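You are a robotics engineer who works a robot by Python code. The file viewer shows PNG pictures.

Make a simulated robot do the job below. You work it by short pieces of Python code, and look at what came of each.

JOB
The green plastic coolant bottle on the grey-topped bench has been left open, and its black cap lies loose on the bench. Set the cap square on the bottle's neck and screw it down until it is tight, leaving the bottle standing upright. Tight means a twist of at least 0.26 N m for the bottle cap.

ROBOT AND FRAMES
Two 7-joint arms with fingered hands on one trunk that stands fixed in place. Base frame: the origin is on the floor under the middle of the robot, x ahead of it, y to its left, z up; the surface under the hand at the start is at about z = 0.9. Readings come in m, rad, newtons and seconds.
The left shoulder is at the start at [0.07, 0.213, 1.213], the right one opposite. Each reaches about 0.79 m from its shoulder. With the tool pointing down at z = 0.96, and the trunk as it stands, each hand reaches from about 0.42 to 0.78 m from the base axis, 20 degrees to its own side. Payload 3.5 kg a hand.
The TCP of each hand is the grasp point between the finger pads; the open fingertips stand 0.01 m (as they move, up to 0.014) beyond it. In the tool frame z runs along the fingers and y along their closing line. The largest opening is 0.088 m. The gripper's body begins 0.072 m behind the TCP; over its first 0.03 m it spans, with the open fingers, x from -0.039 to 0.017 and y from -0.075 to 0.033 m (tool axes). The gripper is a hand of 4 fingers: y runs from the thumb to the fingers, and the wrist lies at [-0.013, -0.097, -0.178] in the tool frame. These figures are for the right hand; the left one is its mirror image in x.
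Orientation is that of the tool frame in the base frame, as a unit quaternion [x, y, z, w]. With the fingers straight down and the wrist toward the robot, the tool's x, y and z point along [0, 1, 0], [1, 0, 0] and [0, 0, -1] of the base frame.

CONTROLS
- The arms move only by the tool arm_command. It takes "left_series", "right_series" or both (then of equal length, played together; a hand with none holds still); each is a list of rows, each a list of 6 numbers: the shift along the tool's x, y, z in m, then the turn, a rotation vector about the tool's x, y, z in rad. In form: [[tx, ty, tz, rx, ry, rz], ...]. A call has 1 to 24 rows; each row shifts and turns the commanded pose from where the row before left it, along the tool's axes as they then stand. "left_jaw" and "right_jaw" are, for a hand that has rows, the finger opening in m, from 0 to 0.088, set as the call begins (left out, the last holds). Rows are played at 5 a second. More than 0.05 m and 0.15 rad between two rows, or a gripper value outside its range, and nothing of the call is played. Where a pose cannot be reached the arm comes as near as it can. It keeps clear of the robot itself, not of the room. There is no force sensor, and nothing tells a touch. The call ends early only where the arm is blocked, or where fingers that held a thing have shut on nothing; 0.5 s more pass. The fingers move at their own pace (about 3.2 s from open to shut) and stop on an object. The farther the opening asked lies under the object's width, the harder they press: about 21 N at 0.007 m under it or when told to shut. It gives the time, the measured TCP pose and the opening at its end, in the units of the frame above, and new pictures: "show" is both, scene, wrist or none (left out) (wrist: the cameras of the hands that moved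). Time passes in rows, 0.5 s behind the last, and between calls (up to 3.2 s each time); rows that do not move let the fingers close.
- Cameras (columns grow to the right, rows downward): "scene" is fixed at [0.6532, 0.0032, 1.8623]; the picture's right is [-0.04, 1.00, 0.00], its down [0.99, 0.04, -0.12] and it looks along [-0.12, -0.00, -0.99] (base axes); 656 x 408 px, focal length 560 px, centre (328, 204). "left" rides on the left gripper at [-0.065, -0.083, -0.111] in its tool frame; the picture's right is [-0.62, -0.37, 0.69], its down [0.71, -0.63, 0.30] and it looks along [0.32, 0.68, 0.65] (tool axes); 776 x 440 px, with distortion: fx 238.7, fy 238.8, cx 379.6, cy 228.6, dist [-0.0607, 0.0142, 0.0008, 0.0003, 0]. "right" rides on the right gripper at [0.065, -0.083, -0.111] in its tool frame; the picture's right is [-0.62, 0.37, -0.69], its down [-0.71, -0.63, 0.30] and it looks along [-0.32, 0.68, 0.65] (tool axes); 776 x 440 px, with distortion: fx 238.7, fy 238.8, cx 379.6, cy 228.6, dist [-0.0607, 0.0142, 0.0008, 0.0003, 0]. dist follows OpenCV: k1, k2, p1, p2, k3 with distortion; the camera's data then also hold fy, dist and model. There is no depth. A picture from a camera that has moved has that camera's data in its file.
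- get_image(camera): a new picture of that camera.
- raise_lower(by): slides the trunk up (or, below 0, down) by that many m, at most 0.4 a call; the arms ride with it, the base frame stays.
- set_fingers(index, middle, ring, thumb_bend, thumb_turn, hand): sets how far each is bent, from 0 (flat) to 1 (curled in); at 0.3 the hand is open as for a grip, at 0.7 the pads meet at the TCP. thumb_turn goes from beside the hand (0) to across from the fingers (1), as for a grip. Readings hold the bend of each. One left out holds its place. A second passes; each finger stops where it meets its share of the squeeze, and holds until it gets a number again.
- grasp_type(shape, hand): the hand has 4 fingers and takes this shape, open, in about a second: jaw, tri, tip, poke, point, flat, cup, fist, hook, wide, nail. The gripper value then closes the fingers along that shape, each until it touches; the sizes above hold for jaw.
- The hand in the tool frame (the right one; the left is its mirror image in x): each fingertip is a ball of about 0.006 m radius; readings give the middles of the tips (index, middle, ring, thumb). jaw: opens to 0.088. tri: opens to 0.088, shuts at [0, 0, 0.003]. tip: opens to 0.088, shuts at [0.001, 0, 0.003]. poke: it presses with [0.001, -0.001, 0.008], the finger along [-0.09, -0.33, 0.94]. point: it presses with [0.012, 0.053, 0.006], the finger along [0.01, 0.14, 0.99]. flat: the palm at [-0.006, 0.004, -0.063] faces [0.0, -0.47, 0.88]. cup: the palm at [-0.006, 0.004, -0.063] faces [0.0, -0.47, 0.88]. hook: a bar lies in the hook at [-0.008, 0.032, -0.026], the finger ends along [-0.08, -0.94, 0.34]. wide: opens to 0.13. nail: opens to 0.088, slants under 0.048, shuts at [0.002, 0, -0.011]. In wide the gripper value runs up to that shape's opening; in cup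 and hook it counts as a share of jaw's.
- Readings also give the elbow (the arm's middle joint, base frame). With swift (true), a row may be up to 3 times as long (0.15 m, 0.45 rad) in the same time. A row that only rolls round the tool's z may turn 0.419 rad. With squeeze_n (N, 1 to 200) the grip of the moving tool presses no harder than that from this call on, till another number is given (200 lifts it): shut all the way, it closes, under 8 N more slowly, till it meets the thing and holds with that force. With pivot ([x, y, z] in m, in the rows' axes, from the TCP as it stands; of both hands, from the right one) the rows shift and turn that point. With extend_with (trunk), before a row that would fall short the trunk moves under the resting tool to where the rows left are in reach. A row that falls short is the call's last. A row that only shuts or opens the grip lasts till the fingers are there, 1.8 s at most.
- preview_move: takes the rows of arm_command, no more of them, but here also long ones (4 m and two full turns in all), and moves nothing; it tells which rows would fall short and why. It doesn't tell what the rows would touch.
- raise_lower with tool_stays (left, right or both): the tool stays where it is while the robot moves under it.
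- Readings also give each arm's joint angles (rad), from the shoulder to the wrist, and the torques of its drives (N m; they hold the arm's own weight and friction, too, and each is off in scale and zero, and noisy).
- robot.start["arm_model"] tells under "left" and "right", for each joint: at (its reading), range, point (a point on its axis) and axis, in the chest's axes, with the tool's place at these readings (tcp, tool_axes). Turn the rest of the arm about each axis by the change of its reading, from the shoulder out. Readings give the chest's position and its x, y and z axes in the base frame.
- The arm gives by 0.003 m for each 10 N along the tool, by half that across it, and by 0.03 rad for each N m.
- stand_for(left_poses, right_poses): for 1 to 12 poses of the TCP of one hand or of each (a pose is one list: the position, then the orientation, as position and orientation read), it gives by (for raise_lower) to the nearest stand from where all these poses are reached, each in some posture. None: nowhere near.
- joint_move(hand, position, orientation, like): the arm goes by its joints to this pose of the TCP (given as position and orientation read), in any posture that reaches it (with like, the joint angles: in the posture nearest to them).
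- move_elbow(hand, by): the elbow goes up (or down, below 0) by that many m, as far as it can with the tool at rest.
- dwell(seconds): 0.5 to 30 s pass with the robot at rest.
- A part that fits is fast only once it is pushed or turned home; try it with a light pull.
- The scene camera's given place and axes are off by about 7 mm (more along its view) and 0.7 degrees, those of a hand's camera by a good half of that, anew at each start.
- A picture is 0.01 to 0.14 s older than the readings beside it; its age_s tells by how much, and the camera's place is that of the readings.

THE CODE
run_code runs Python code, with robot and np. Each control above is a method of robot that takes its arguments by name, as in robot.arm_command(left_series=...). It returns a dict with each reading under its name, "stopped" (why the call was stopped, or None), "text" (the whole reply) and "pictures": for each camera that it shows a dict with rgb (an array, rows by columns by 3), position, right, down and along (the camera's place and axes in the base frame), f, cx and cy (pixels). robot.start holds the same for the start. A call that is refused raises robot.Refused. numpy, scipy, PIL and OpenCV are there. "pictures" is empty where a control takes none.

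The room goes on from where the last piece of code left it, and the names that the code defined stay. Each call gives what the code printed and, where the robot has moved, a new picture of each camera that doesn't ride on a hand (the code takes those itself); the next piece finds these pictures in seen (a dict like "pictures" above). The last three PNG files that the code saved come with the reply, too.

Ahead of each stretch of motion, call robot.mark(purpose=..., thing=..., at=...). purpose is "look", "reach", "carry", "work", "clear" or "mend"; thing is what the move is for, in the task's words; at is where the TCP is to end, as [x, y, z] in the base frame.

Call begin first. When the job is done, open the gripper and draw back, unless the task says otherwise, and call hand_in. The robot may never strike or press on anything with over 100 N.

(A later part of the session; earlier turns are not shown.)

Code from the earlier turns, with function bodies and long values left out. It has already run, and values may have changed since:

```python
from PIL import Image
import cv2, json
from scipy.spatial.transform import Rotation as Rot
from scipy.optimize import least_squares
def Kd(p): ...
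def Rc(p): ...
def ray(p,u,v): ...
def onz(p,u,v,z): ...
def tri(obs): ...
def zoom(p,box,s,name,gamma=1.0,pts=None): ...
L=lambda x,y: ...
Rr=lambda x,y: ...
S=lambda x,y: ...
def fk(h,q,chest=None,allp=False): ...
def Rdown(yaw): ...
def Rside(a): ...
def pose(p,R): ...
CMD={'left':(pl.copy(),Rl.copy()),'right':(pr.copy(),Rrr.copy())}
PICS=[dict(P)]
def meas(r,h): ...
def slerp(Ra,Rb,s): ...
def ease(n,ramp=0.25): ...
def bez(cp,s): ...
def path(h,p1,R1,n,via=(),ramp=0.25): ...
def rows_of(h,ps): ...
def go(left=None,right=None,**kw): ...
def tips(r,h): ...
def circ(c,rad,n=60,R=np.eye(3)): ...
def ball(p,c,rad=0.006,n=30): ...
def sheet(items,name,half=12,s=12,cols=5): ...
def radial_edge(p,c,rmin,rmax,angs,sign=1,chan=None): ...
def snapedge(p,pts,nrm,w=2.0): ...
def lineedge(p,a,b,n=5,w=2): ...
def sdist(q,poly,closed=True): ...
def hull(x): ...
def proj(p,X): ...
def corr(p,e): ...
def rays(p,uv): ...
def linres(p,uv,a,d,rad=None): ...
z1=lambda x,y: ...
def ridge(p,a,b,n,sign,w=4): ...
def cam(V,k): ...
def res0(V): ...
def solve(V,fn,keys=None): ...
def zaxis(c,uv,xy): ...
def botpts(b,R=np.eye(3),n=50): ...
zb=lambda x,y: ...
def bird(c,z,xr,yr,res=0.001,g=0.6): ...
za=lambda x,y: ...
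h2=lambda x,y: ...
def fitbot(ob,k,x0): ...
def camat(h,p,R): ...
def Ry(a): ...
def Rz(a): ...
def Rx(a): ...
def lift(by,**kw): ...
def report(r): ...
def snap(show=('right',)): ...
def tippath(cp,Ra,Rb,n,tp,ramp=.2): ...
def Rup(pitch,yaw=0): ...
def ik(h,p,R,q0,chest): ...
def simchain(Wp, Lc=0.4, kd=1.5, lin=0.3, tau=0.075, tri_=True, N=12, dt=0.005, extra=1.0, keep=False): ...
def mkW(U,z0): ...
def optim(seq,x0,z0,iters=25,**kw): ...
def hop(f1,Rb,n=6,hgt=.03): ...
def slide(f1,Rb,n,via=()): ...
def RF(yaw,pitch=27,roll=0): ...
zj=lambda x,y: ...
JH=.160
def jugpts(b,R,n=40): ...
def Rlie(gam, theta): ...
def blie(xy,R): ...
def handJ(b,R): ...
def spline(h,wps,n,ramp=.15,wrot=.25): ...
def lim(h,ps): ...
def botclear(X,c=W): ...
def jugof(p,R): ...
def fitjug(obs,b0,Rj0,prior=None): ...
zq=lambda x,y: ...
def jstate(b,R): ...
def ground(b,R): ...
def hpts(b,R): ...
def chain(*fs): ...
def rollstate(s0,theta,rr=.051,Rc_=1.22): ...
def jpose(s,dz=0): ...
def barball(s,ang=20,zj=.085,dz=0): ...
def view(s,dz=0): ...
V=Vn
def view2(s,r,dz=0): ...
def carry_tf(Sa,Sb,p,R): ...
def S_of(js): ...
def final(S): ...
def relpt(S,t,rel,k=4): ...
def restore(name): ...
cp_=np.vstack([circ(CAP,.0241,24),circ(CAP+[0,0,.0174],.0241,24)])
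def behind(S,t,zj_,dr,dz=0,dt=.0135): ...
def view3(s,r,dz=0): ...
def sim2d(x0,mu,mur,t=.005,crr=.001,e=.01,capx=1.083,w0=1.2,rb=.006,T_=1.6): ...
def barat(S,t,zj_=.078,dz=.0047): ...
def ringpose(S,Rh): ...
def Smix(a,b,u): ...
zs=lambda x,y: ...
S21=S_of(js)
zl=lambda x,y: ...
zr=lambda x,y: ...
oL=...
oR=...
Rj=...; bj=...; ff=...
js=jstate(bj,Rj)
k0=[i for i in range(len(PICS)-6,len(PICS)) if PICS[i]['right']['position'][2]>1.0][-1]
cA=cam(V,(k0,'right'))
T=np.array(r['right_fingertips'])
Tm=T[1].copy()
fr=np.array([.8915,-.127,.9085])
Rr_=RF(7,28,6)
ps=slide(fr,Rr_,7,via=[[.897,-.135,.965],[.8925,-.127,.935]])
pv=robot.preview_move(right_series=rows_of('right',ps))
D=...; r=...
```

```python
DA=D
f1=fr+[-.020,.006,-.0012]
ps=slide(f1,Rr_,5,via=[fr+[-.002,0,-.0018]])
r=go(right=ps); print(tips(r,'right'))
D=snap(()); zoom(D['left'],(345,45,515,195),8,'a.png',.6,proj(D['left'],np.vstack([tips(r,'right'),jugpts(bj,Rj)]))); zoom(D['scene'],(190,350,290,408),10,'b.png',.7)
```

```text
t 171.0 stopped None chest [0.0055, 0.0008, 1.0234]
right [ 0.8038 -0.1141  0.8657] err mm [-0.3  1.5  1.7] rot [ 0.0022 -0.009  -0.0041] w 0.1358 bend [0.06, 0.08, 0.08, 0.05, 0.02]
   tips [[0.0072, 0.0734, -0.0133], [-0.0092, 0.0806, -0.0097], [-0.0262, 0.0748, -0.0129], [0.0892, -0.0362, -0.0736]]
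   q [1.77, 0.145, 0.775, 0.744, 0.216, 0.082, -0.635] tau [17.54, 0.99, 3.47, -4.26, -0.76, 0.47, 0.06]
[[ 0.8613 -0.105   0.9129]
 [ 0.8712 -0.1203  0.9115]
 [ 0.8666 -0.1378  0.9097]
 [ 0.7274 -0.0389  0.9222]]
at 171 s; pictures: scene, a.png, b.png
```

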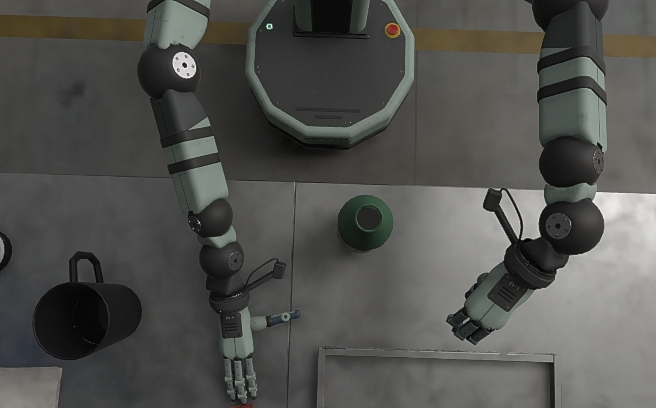

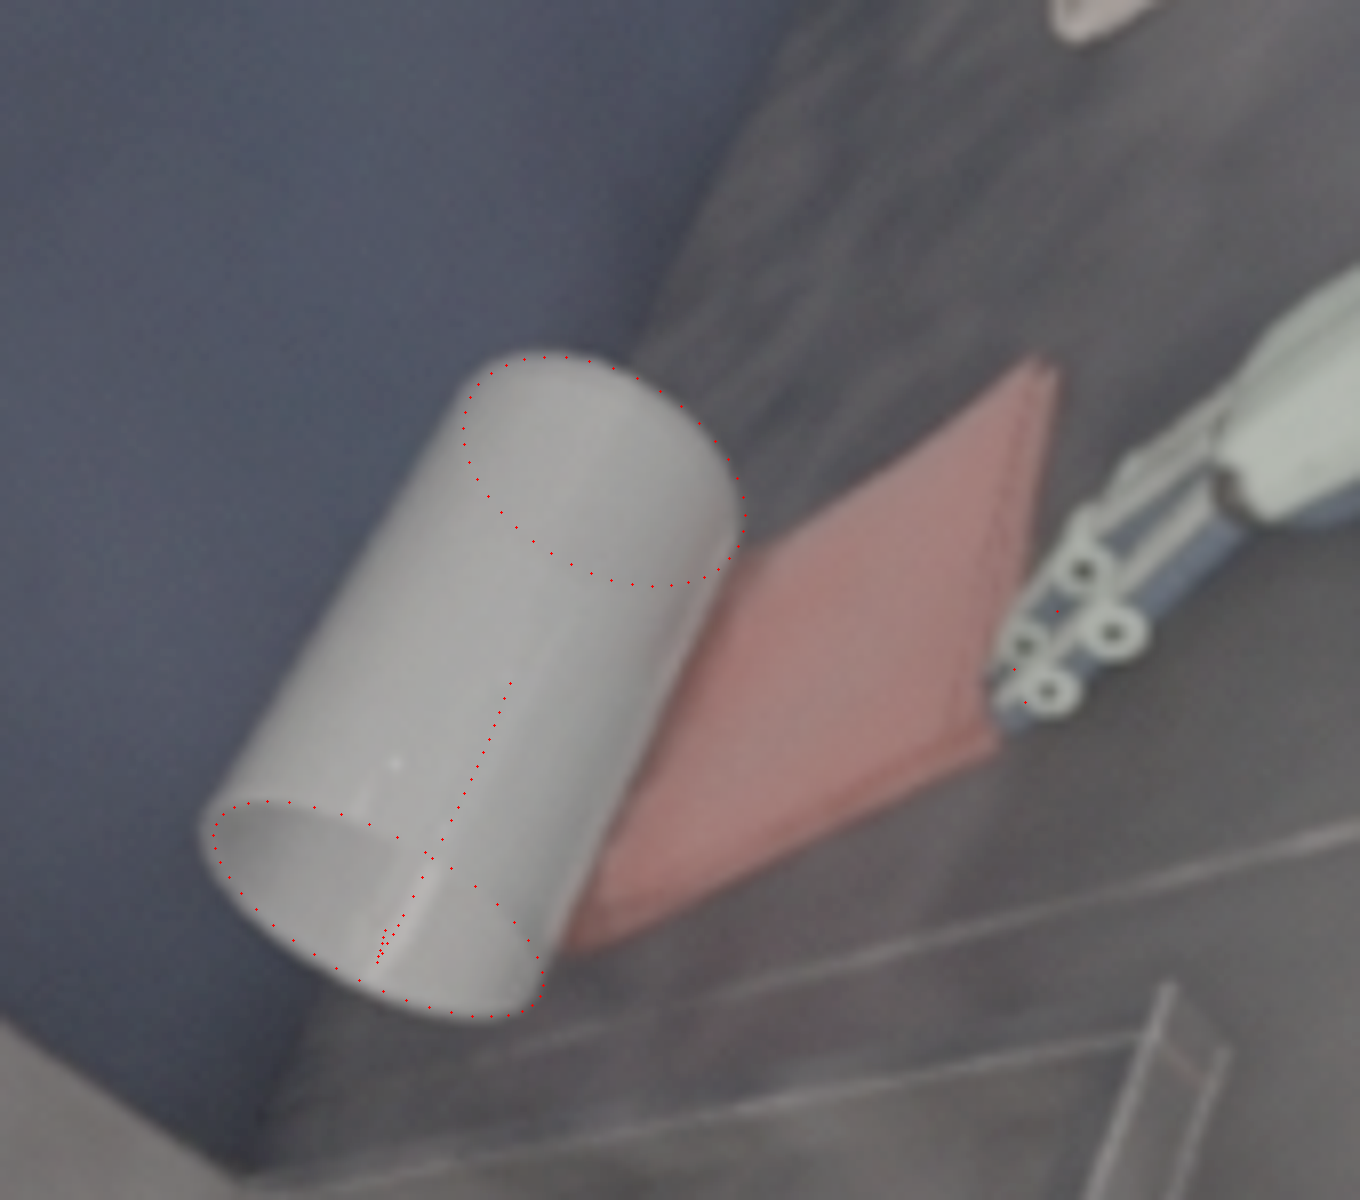

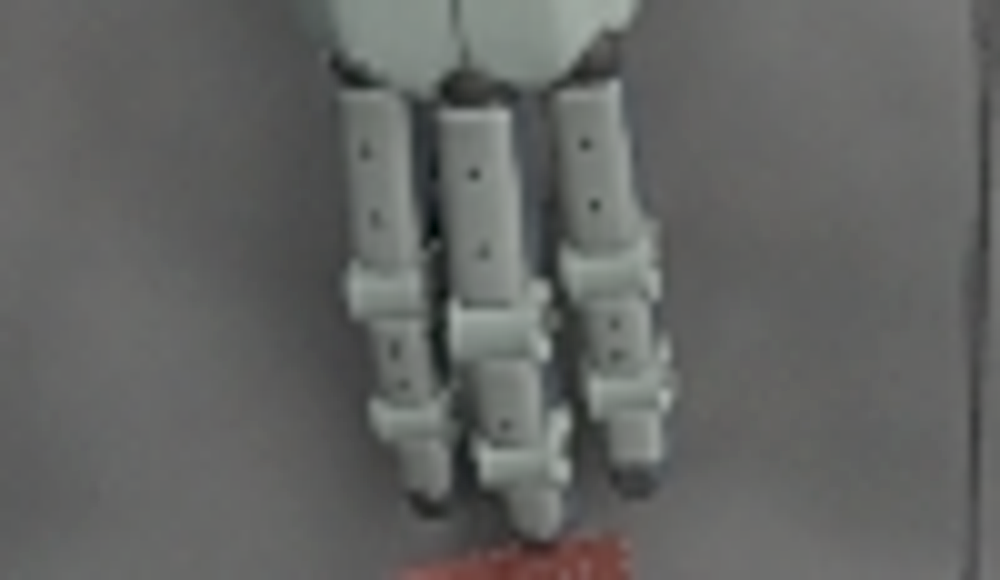

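```python
fr=np.array([.8915,-.127,.9032]); Rr_=RF(7,27.5,6)
ps=chain(lambda:slide(fr+[0,0,.013],Rr_,3,via=[[.878,-.123,.920]]),lambda:slide(fr,Rr_,3))
pv=robot.preview_move(right_series=rows_of('right',ps)); print(lim('right',ps),pv['text'][:200],ps[-1][0]+Rr_@[.065,-.083,-.111])
if 'every row' in pv['text']:
    r=go(right=ps); print(tips(r,'right'))
    D=snap(()); zoom(D['left'],(345,25,605,195),6,'a.png',.6,proj(D['left'],tips(r,'right')))
```

```text
(np.float64(0.009), np.float64(0.003)) every row is in reach
right fingertips at the last pose, as now bent (base frame): [[0.882, -0.11, 0.908], [0.892, -0.126, 0.906], [0.887, -0.144, 0.905], [0.747, -0.044, 0.919]] [ 0.6926 -0.079   0.927 ]
t 172.7 stopped None chest [0.0044, -0.0005, 1.0215]
right [ 0.8274 -0.12    0.8641] err mm [3.7 1.7 3.7] rot [-0.0013 -0.0131 -0.0059] w 0.1358 bend [0.06, 0.06, 0.07, 0.05, 0.02]
   tips [[0.0072, 0.0734, -0.0133], [-0.0091, 0.082, -0.0096], [-0.0264, 0.0757, -0.014], [0.0892, -0.0362, -0.0736]]
   q [1.623, -0.026, 0.48, 0.291, 0.101, -0.195, -0.387] tau [16.49, 1.39, 1.42, -3.76, -0.05, 0.16, 0.08]
[[ 0.8851 -0.1107  0.911 ]
 [ 0.8963 -0.1258  0.9102]
 [ 0.8907 -0.1439  0.9093]
 [ 0.7513 -0.0445  0.9206]]
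at 173 s; pictures: scene, a.png
```

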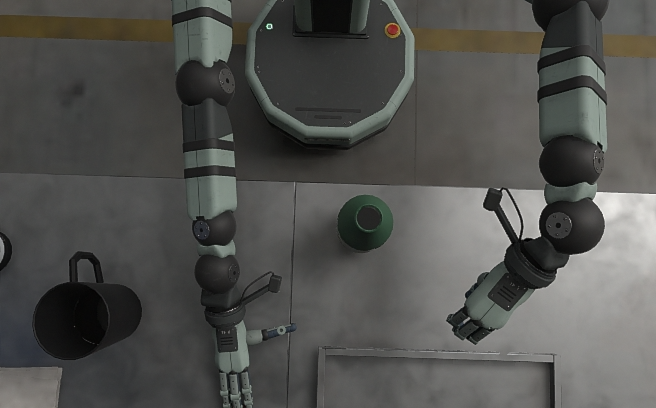

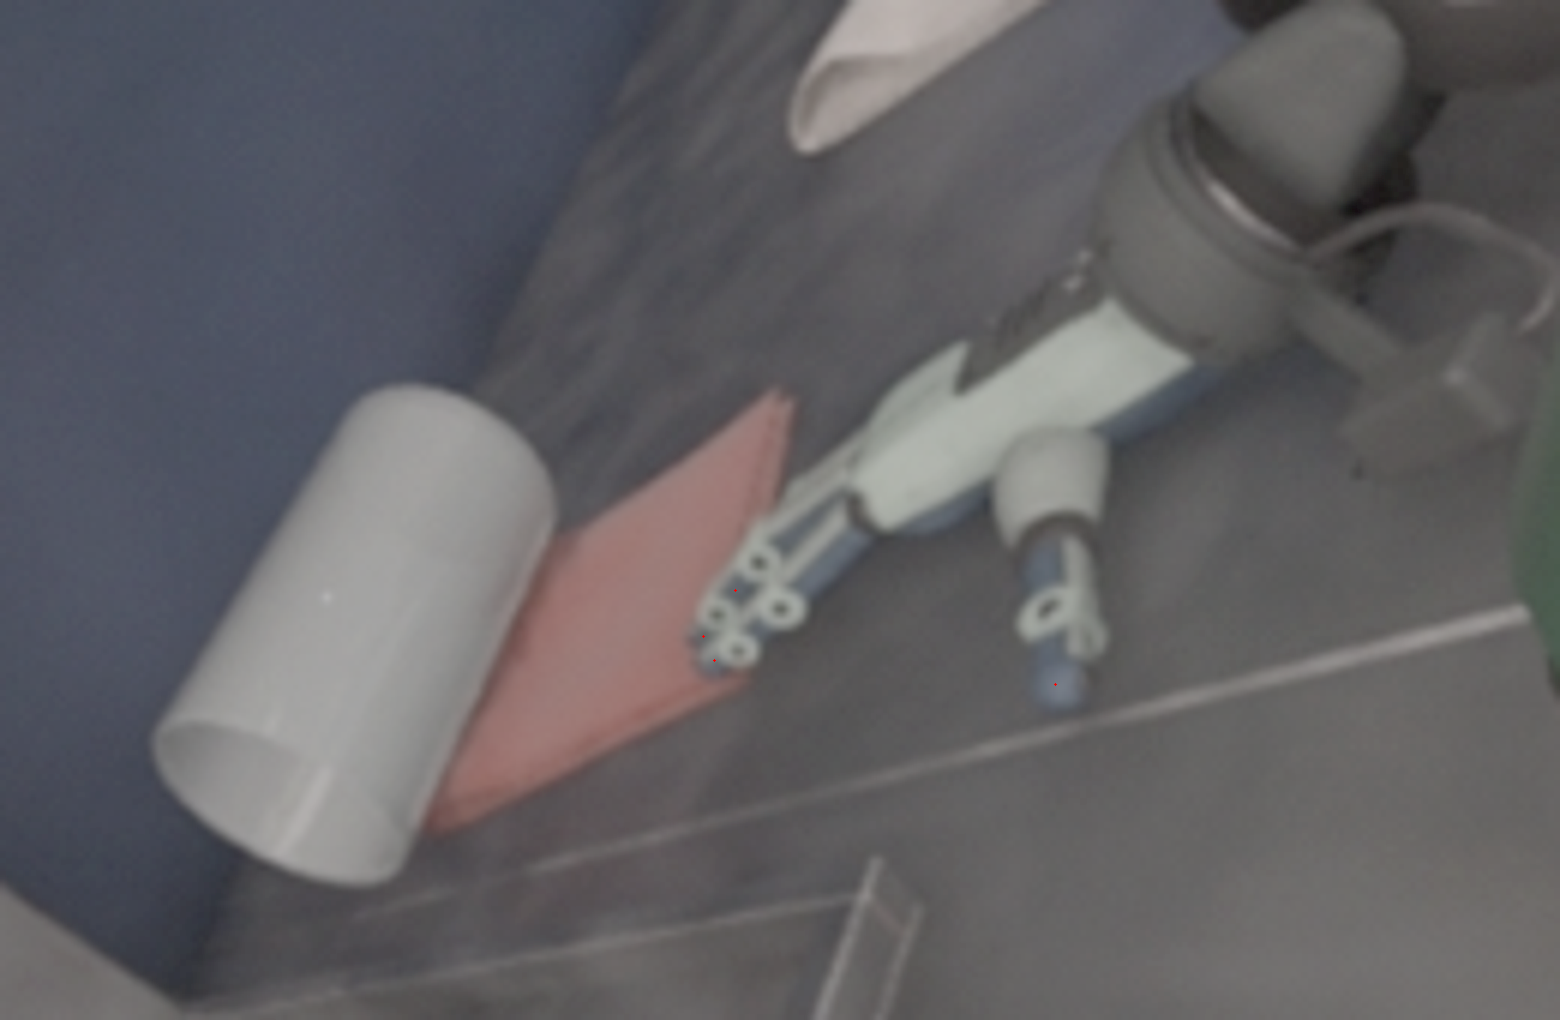

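```python
ps=[(np.array(f)-Rr_@Tm,Rr_) for f in [(.8905,-.127,.899),(.8895,-.127,.8955),(.887,-.1262,.895),(.884,-.1252,.895),(.882,-.1245,.895)]]
pv=robot.preview_move(right_series=rows_of('right',ps)); print(pv['text'][:200])
if 'every row' in pv['text']:
    r=go(right=ps); print(tips(r,'right'))
    D=snap(()); zoom(D['left'],(345,45,515,195),8,'a.png',.6,proj(D['left'],np.vstack([tips(r,'right'),jugpts(bj,Rj)]))); zoom(D['scene'],(190,350,290,408),10,'b.png',.7)
```

```text
every row is in reach
right fingertips at the last pose, as now bent (base frame): [[0.872, -0.107, 0.9], [0.883, -0.123, 0.899], [0.878, -0.141, 0.898], [0.738, -0.042, 0.911]]
t 173.9 stopped None chest [0.0042, -0.0006, 1.0215]
right [ 0.8174 -0.1186  0.859 ] err mm [3.2 0.6 6.8] rot [-0.002  -0.0234 -0.0067] w 0.1357 bend [0.06, 0.04, 0.04, 0.05, 0.02]
   tips [[0.0076, 0.0749, -0.013], [-0.0091, 0.0851, -0.0113], [-0.0262, 0.079, -0.0167], [0.0892, -0.0362, -0.0736]]
   q [1.735, 0.038, 0.497, 0.578, 0.101, -0.024, -0.389] tau [13.49, 0.73, 1.88, -2.18, 0.19, -0.72, 0.1]
[[ 0.876  -0.1088  0.907 ]
 [ 0.8877 -0.1245  0.9088]
 [ 0.8818 -0.1425  0.9088]
 [ 0.7408 -0.043   0.9147]]
at 174 s; pictures: scene, a.png, b.png
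```

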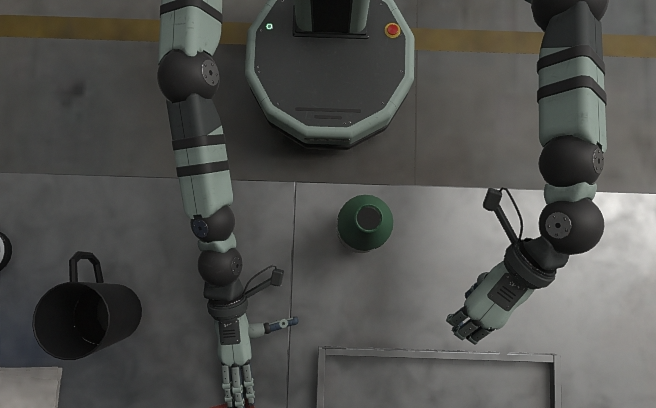

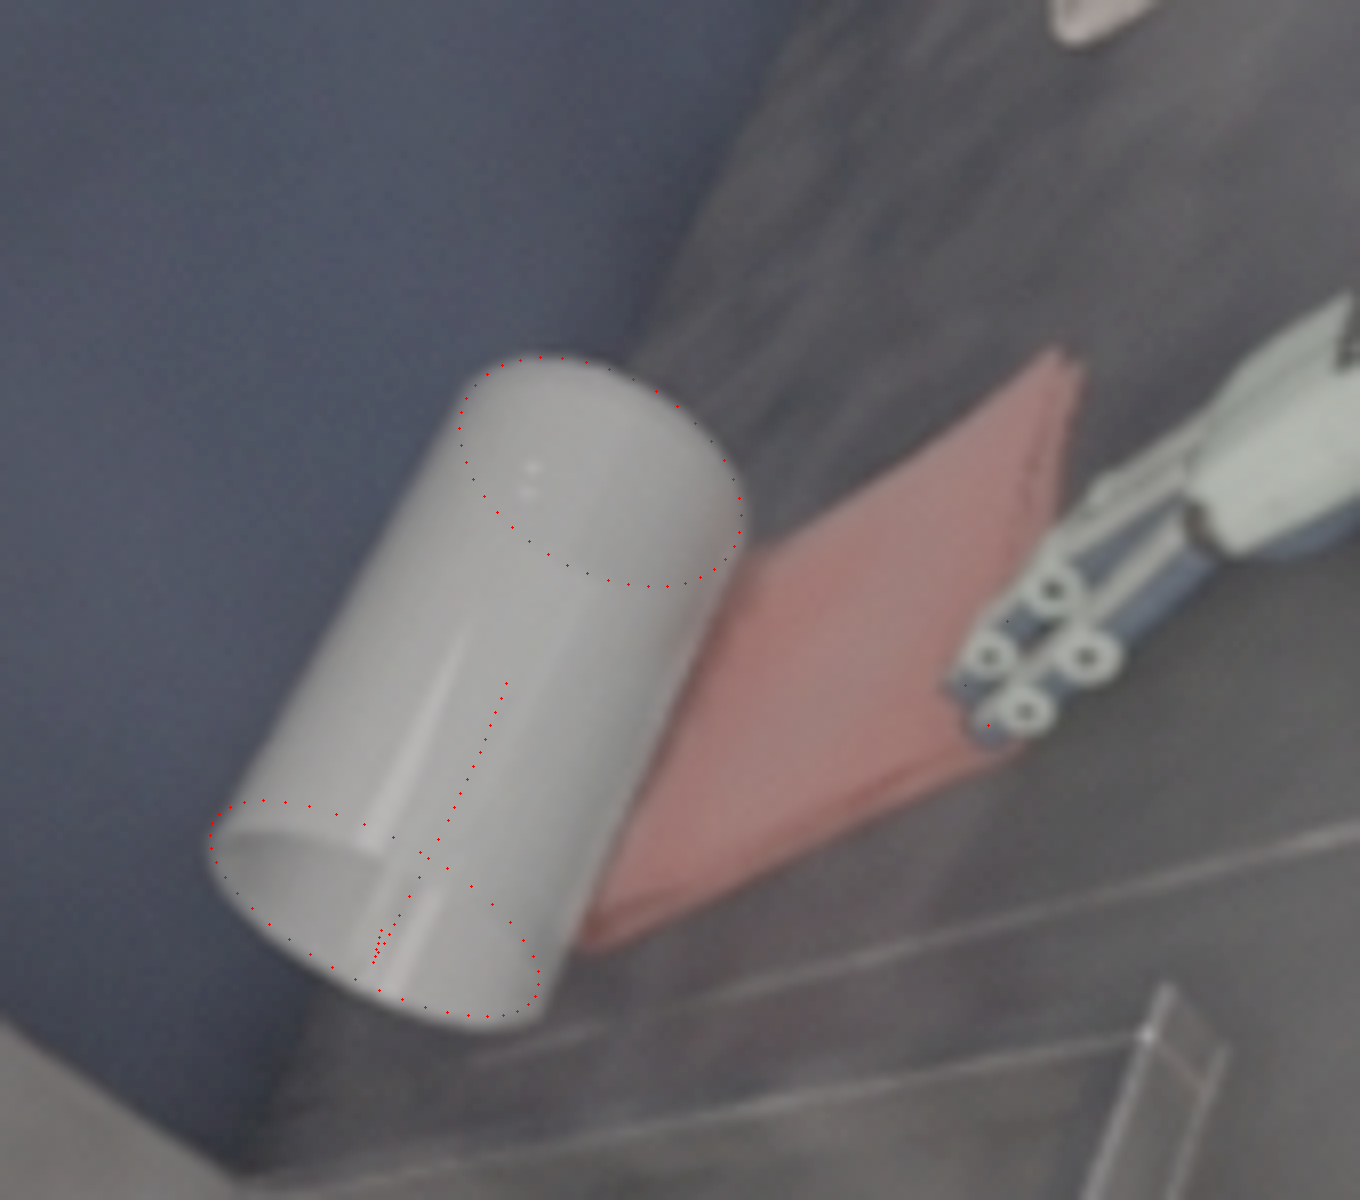

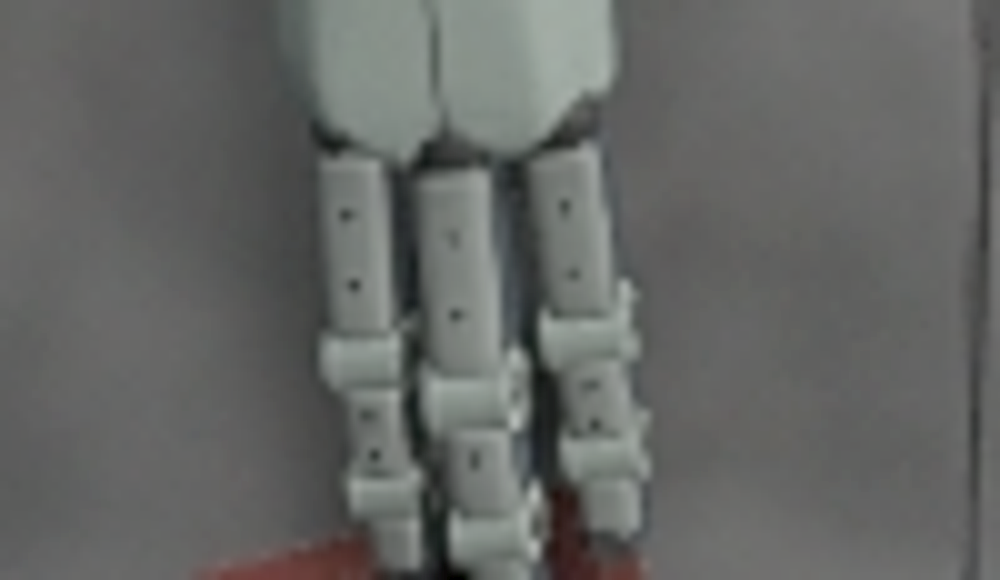

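```python
n_=len(PICS)
ims=[zoom(cam(V,(i,'left')),(365,80,455,180),11,None,.6) for i in (n_-2,n_-1)]
Image.fromarray(np.hstack(ims)).save('a.png')
ims=[zoom(cam(V,(i,'right')),(380,80,530,230),6,None,.6) for i in (n_-2,n_-1)]
Image.fromarray(np.hstack(ims)).save('b.png')
```

```text
at 174 s; pictures: a.png, b.png
```

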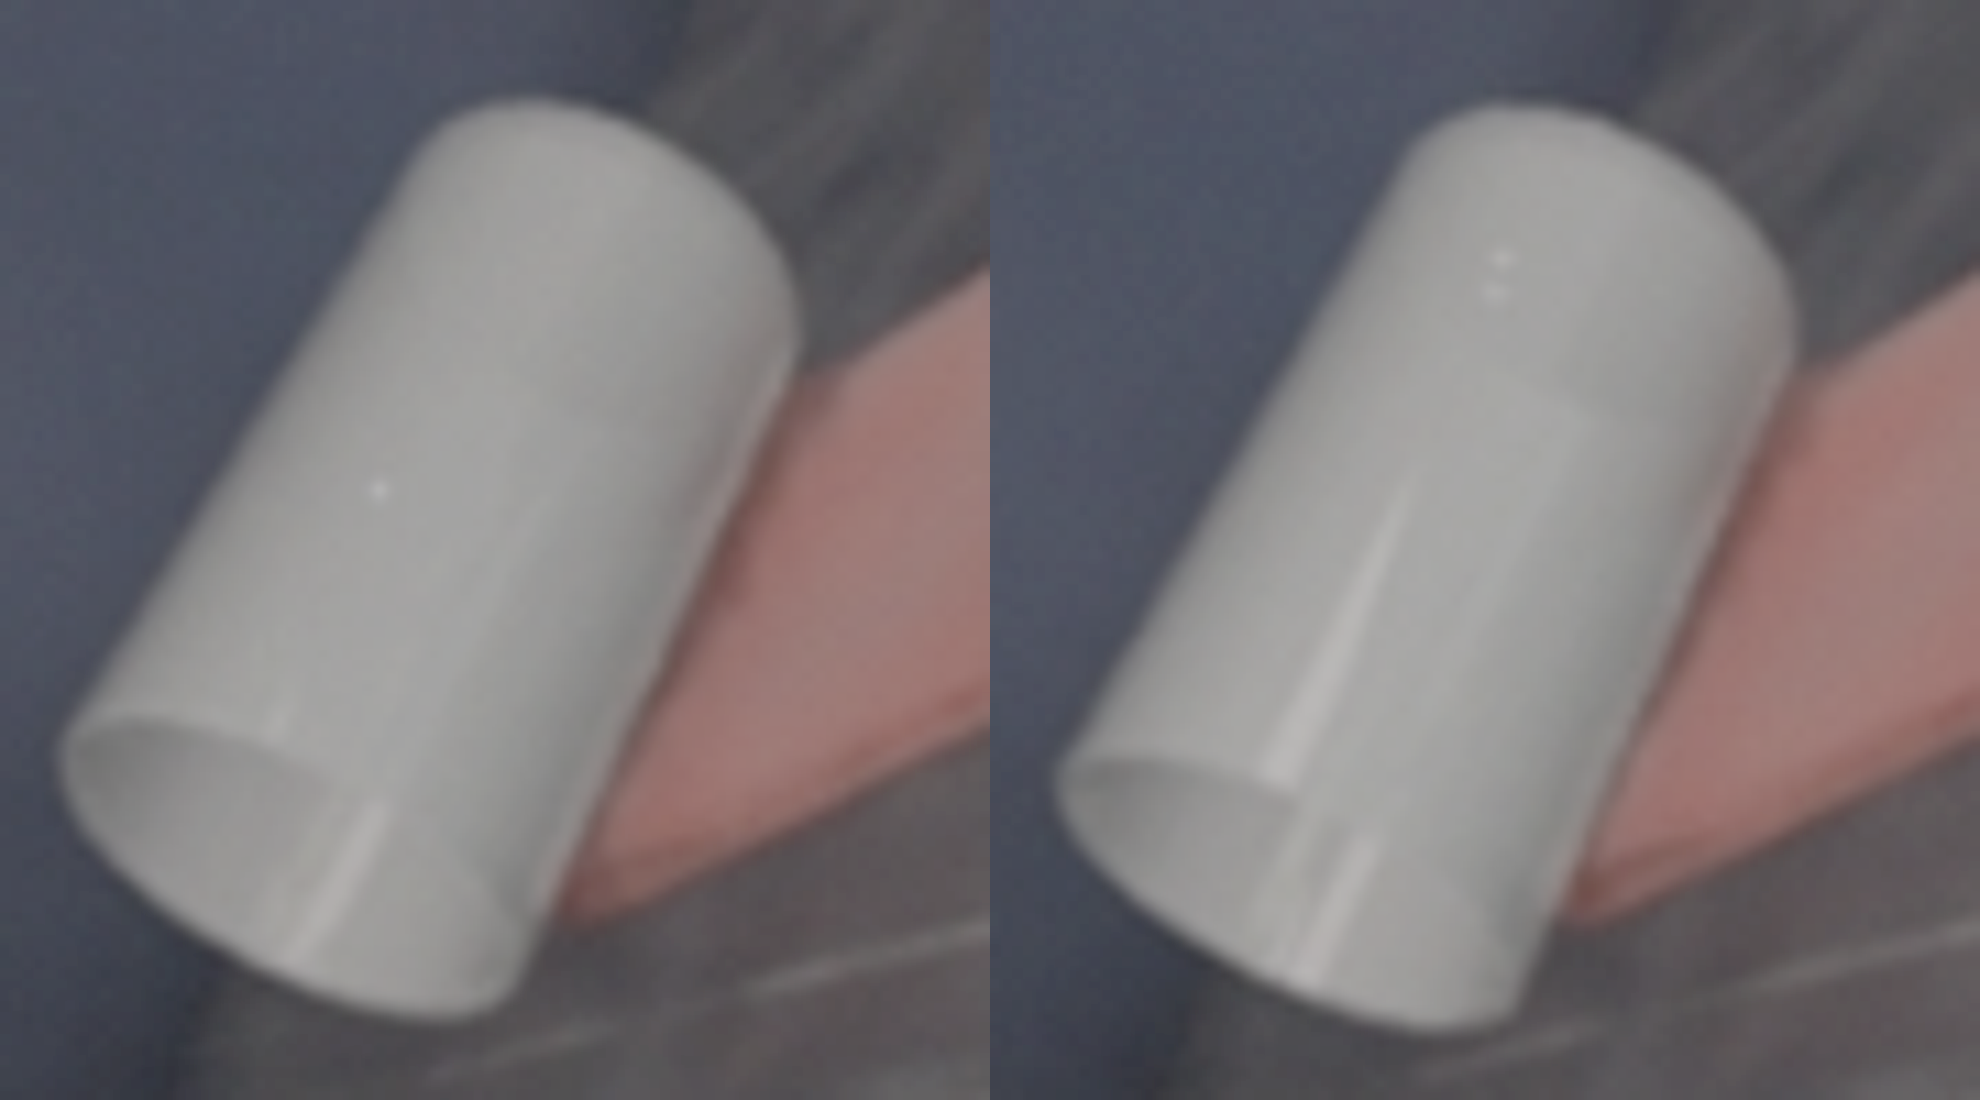

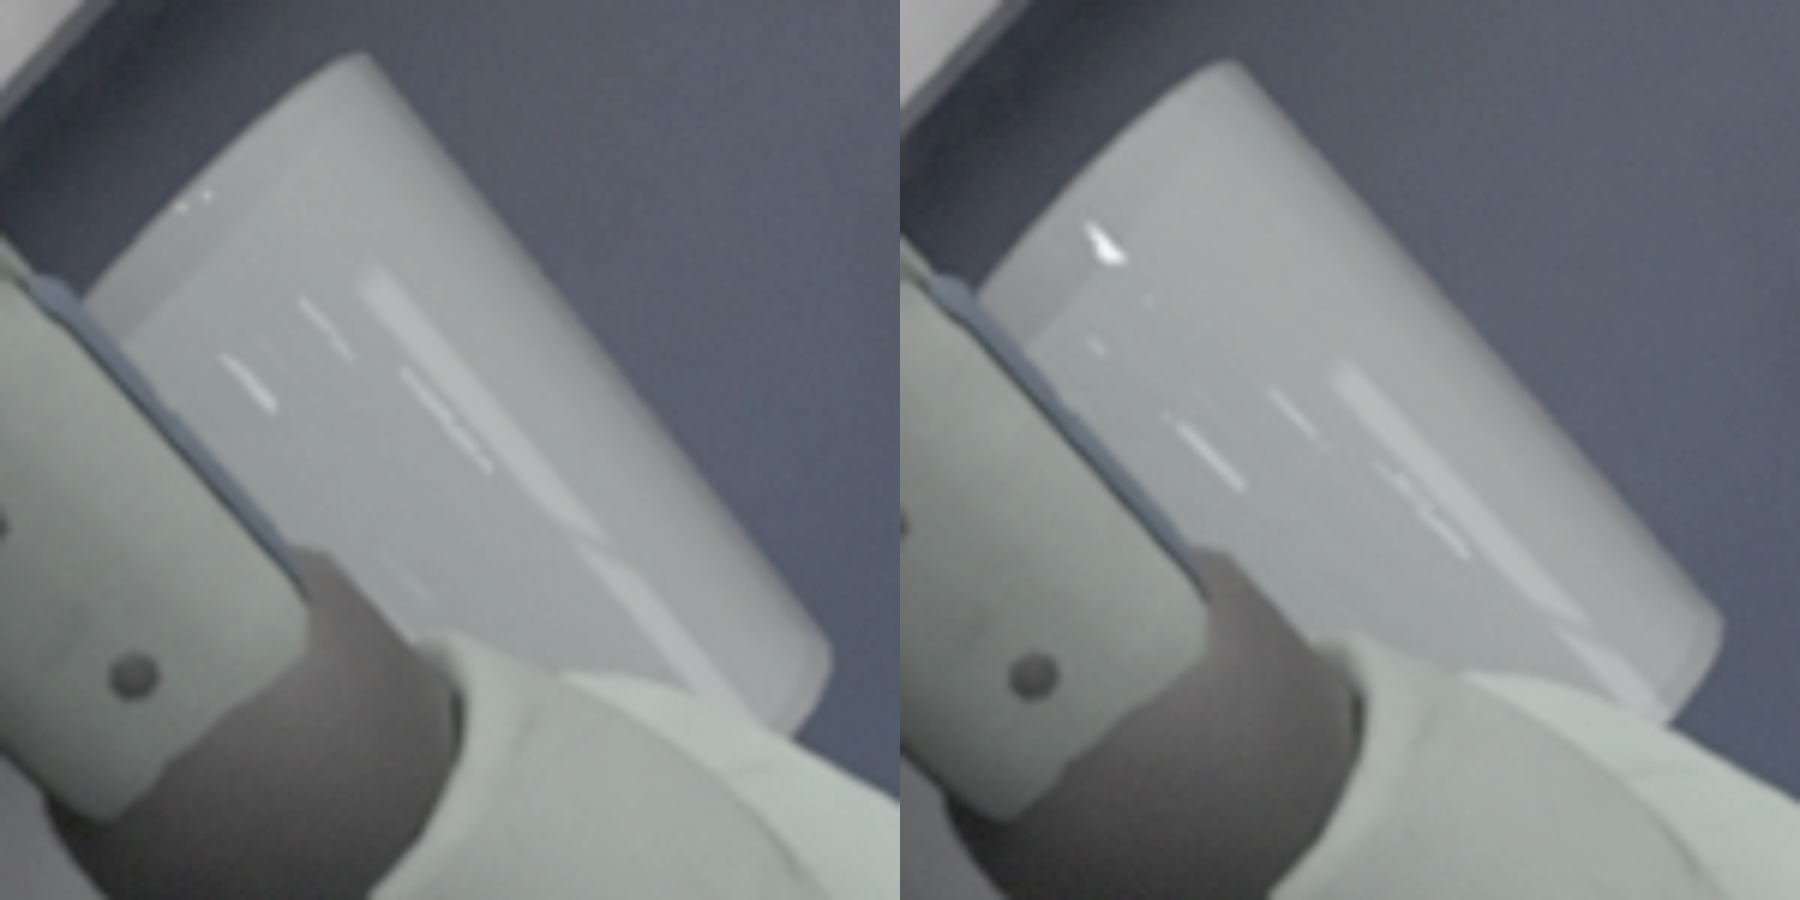

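```python
def autofit(cams,b,R,ws=(4,2.5,1.5),grow=0.0005):
    def sil(c,b,R): return hull(proj(c,np.vstack([circ(b+R[:,2]*(JH+grow),.0537+grow,90,R),circ(b,.047+grow,90,R)])))
    def upd(x): 
        Rn=Rot.from_rotvec([x[3],0,x[4]]).as_matrix()@R; return x[:3]-Rn[:,2]*.08,Rn
    for w in ws:
        obs=[]
        for c in cams:
            h=sil(c,b,R); hc=np.vstack([h,h[:1]]); d=np.r_[0,np.cumsum(np.linalg.norm(np.diff(hc,axis=0),axis=1))]; s=np.linspace(0,d[-1],120,endpoint=False)
            at=lambda s:np.c_[np.interp(s%d[-1],d,hc[:,0]),np.interp(s%d[-1],d,hc[:,1])]
            q=at(s); t=at(s+1)-at(s-1); n=np.c_[t[:,1],-t[:,0]]; n/=np.linalg.norm(n,axis=1)[:,None]; n*=np.sign(((q-q.mean(0))*n).sum(1))[:,None]
            H,W_=c['rgb'].shape[:2]; ok=(q[:,0]>8)&(q[:,0]<W_-8)&(q[:,1]>8)&(q[:,1]<H-8); q,n=q[ok],n[ok]
            if len(q)==0: continue
            e=snapedge(c,q,n,w); g=c['rgb'].astype(float); px=lambda u:g[np.clip(u[:,1].astype(int),0,H-1),np.clip(u[:,0].astype(int),0,W_-1)]
            i_,o_=px(e-2.5*n),px(e+2.5*n); ok=(i_.mean(1)>o_.mean(1)*1.25)&(np.abs(i_[:,1]-i_[:,2])<.045*i_.mean(1)+2)
            obs.append((c,e[ok]))
        f=lambda x:np.concatenate([sdist(e,sil(c,*upd(x))) for c,e in obs])
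        s_=least_squares(f,np.r_[b+R[:,2]*.08,0,0],x_scale=[.003]*3+[.03]*2,loss='cauchy',f_scale=.5); b,R=upd(s_.x)
    return b,R,np.median(np.abs(s_.fun)),[len(e) for c,e in obs]
def ends(b,R): return 'base',b.round(4),'mouth',(b+R[:,2]*JH).round(4),'gam %.1f tilt %.1f'%(jstate(b,R)['gam'],jstate(b,R)['tilt']),(ground(b,R)*.5).round(1)
b_,R_=bj,Rj
for i in range(n_-5,n_):
    b_,R_,e_,k_=autofit([cam(V,(i,'left')),cam(V,(i,'right'))],b_,R_); print(i,*ends(b_,R_),round(e_,2),k_)
bj,Rj=b_,R_
zoom(D['left'],(365,80,455,180),11,'a.png',.6,proj(D['left'],jugpts(bj,Rj))); zoom(D['right'],(380,80,530,230),6,'b.png',.6,proj(D['right'],jugpts(bj,Rj)))
```

```text
63 base [ 1.0301 -0.2199  0.9624] mouth [ 1.0417 -0.0603  0.9622] gam -4.2 tilt -0.1 [14.9  8. ] 0.11 [116, 26]
64 base [ 1.0298 -0.2198  0.9617] mouth [ 1.0486 -0.0609  0.9597] gam -6.8 tilt -0.7 [14.2  5.5] 0.19 [117, 61]
65 base [ 1.0299 -0.2199  0.9605] mouth [ 1.0538 -0.0617  0.9585] gam -8.6 tilt -0.7 [13.   4.3] 0.37 [117, 61]
66 base [ 1.0288 -0.2198  0.9604] mouth [ 1.0489 -0.0611  0.9585] gam -7.2 tilt -0.7 [12.9  4.3] 0.21 [118, 63]
67 base [ 1.0226 -0.2157  0.9619] mouth [ 1.0488 -0.058   0.9537] gam -9.4 tilt -2.9 [14.4 -0.4] 0.24 [110, 63]
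at 174 s; pictures: a.png, b.png
```

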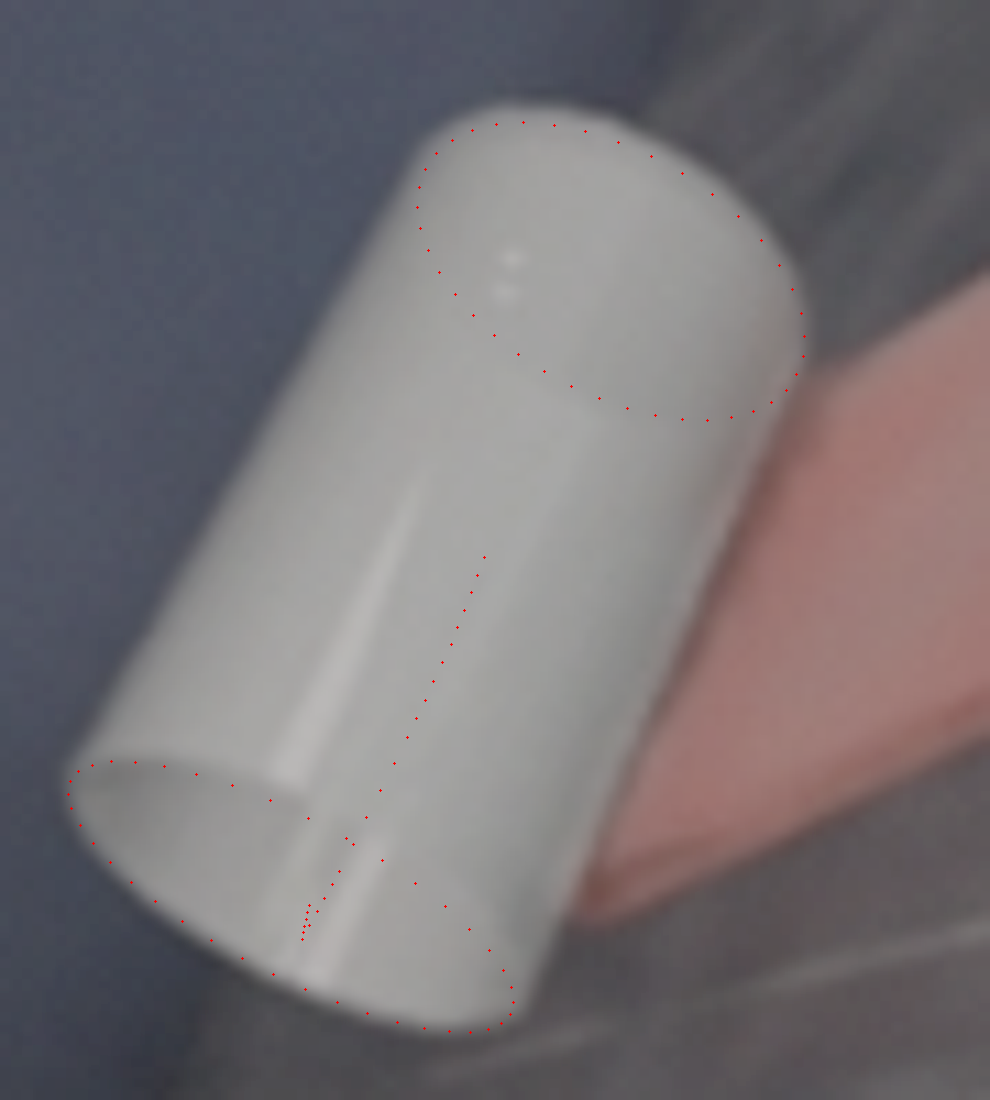

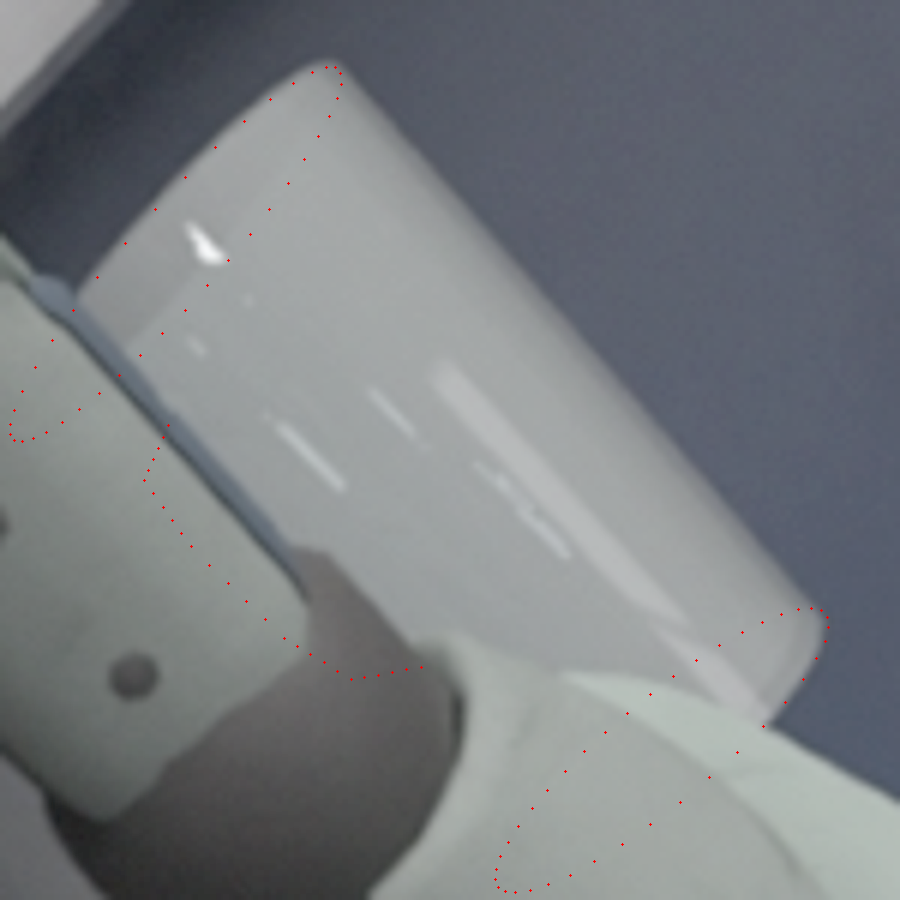

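```python
def pullrag(d,n,R=None):
    global r,D,bj,Rj
    f0=CMD['right'][0]+CMD['right'][1]@Tm
    ps=slide(f0+np.array(d),CMD['right'][1] if R is None else R,n)
    robot.mark(purpose='mend',thing='red rag, to fetch the black cap',at=ps[-1][0].tolist())
    r=go(right=ps); print(tips(r,'right')); D=snap(())
pullrag([-.025,.005,.0005],9)
Rg_=Rz(-6)@Rj
bj,Rj,e_,k_=autofit([D['left'],D['right']],bj+[-.022,.005,0],Rg_,(6,4,2.5,1.5)); print(*ends(bj,Rj),e_,k_)
zoom(D['left'],(355,55,515,185),8,'a.png',.6,proj(D['left'],jugpts(bj,Rj))); zoom(D['right'],(380,80,530,230),6,'b.png',.6,proj(D['right'],jugpts(bj,Rj)))
```

```text
t 176.1 stopped None chest [0.0041, -0.0006, 1.0218]
right [ 0.79   -0.1124  0.8596] err mm [0.8 1.8 6.9] rot [ 0.0013 -0.0263 -0.0076] w 0.1356 bend [0.06, 0.04, 0.04, 0.05, 0.02]
   tips [[0.0076, 0.0749, -0.013], [-0.0091, 0.0851, -0.0113], [-0.0262, 0.079, -0.0167], [0.0892, -0.0362, -0.0736]]
   q [1.843, 0.147, 0.623, 0.894, 0.159, 0.157, -0.489] tau [12.61, 0.91, 2.3, -1.41, 0.31, -0.75, 0.07]
[[ 0.8485 -0.1028  0.9078]
 [ 0.8601 -0.1185  0.9095]
 [ 0.8543 -0.1365  0.9095]
 [ 0.7133 -0.0369  0.9153]]
base [ 1.018  -0.2175  0.9526] mouth [ 1.0455 -0.0599  0.9543] gam -9.9 tilt 0.6 [5.1 0.2] 0.2556239913653005 [98, 60]
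at 176 s; pictures: scene, a.png, b.png
```

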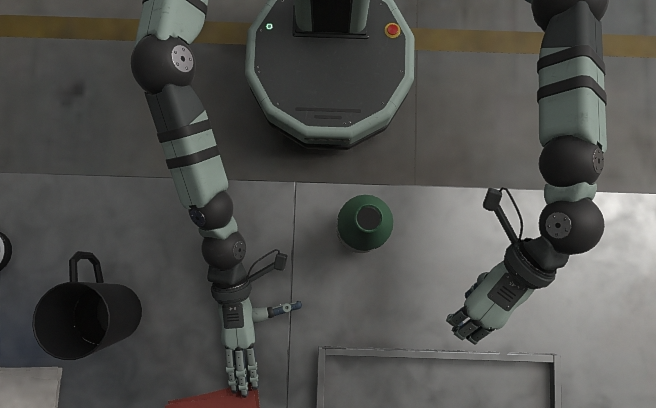

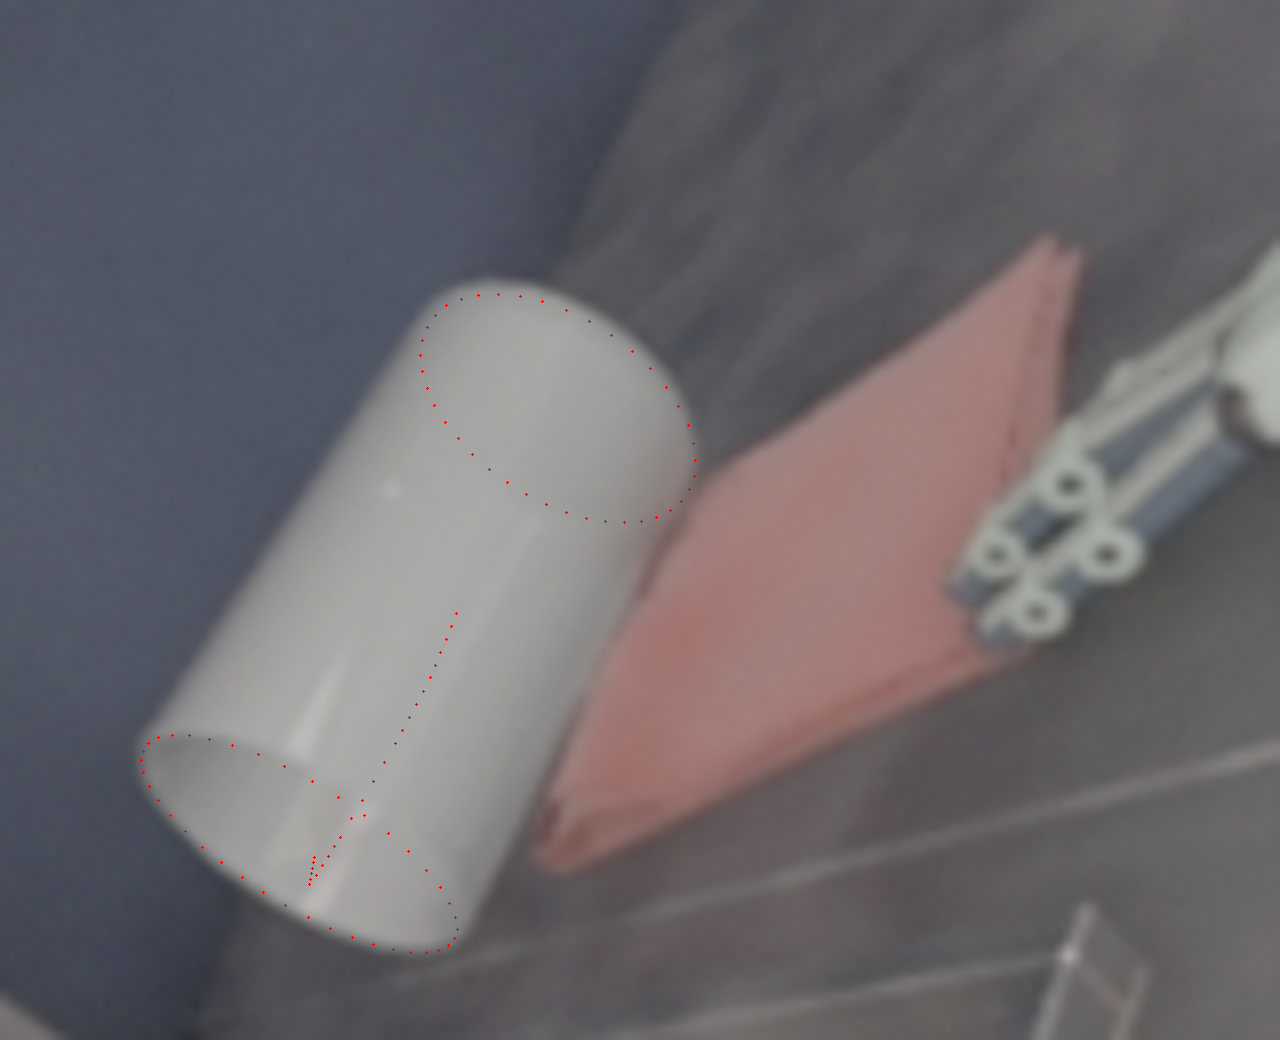

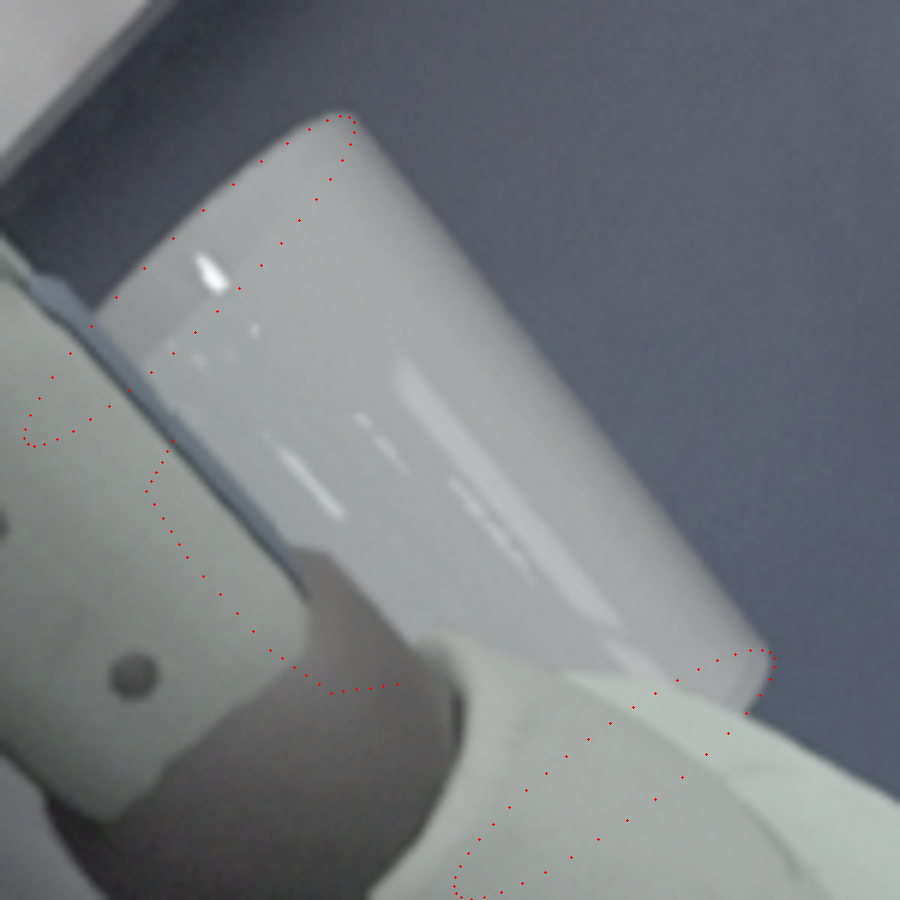

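```python
sel=[];last={}
for i,P in enumerate(PICS[:30]):
    for c in ('left','right'):
        if c in P:
            q=np.r_[P[c]['position'],np.array(P[c]['along'])*.5]
            if c not in last or np.linalg.norm(q-last[c])>.12: sel.append((i,c)); last[c]=q; print(i,c,np.round(P[c]['position'],2),np.round(P[c]['along'],2))
ims=[cv2.putText(zoom(PICS[i][c],(0,0,776,440),1,None,.6),f'{i} {c}',(5,20),0,.7,(255,255,0),2) for i,c in sel]
while len(ims)%6: ims.append(ims[0]*0)
for j,nm in zip(range(0,len(ims),6),'abc'):
    Image.fromarray(np.vstack([np.hstack(ims[j+k:j+k+2]) for k in (0,2,4)])).save(nm+'.png')
print(len(sel))
```

```text
0 left [0.45 0.17 1.33] [ 0.68  0.32 -0.65]
0 right [ 0.42 -0.18  1.34] [ 0.68 -0.33 -0.65]
1 left [0.59 0.01 1.09] [ 0.32  0.69 -0.65]
1 right [ 0.54 -0.19  1.05] [ 0.93  0.14 -0.33]
7 left [0.54 0.24 1.28] [ 0.27  0.71 -0.65]
7 right [0.45 0.02 1.05] [ 0.95  0.16 -0.27]
8 right [ 0.67 -0.14  1.15] [ 0.88 -0.21 -0.42]
9 left [0.54 0.24 1.09] [ 0.27  0.71 -0.65]
9 right [ 0.69 -0.13  1.01] [ 0.91 -0.3  -0.28]
13 right [ 0.38 -0.07  0.99] [ 0.81 -0.33 -0.48]
15 right [ 0.7  -0.11  0.94] [ 0.93 -0.25 -0.26]
19 right [ 0.62 -0.12  1.08] [ 0.93 -0.32 -0.14]
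21 left [0.56 0.47 1.18] [ 0.5   0.77 -0.4 ]
21 right [ 0.48 -0.42  1.27] [ 0.97 -0.08 -0.22]
24 left [ 0.57 -0.02  1.23] [ 0.85  0.34 -0.41]
25 left [ 0.4  -0.09  1.05] [ 0.91 -0.27 -0.31]
27 left [0.57 0.21 1.35] [ 0.87 -0.21 -0.45]
28 right [ 0.4  -0.16  0.98] [ 0.94 -0.18 -0.27]
29 right [ 0.59 -0.14  0.98] [ 0.95 -0.17 -0.27]
19
at 176 s; pictures: a.png, b.png, c.png
```

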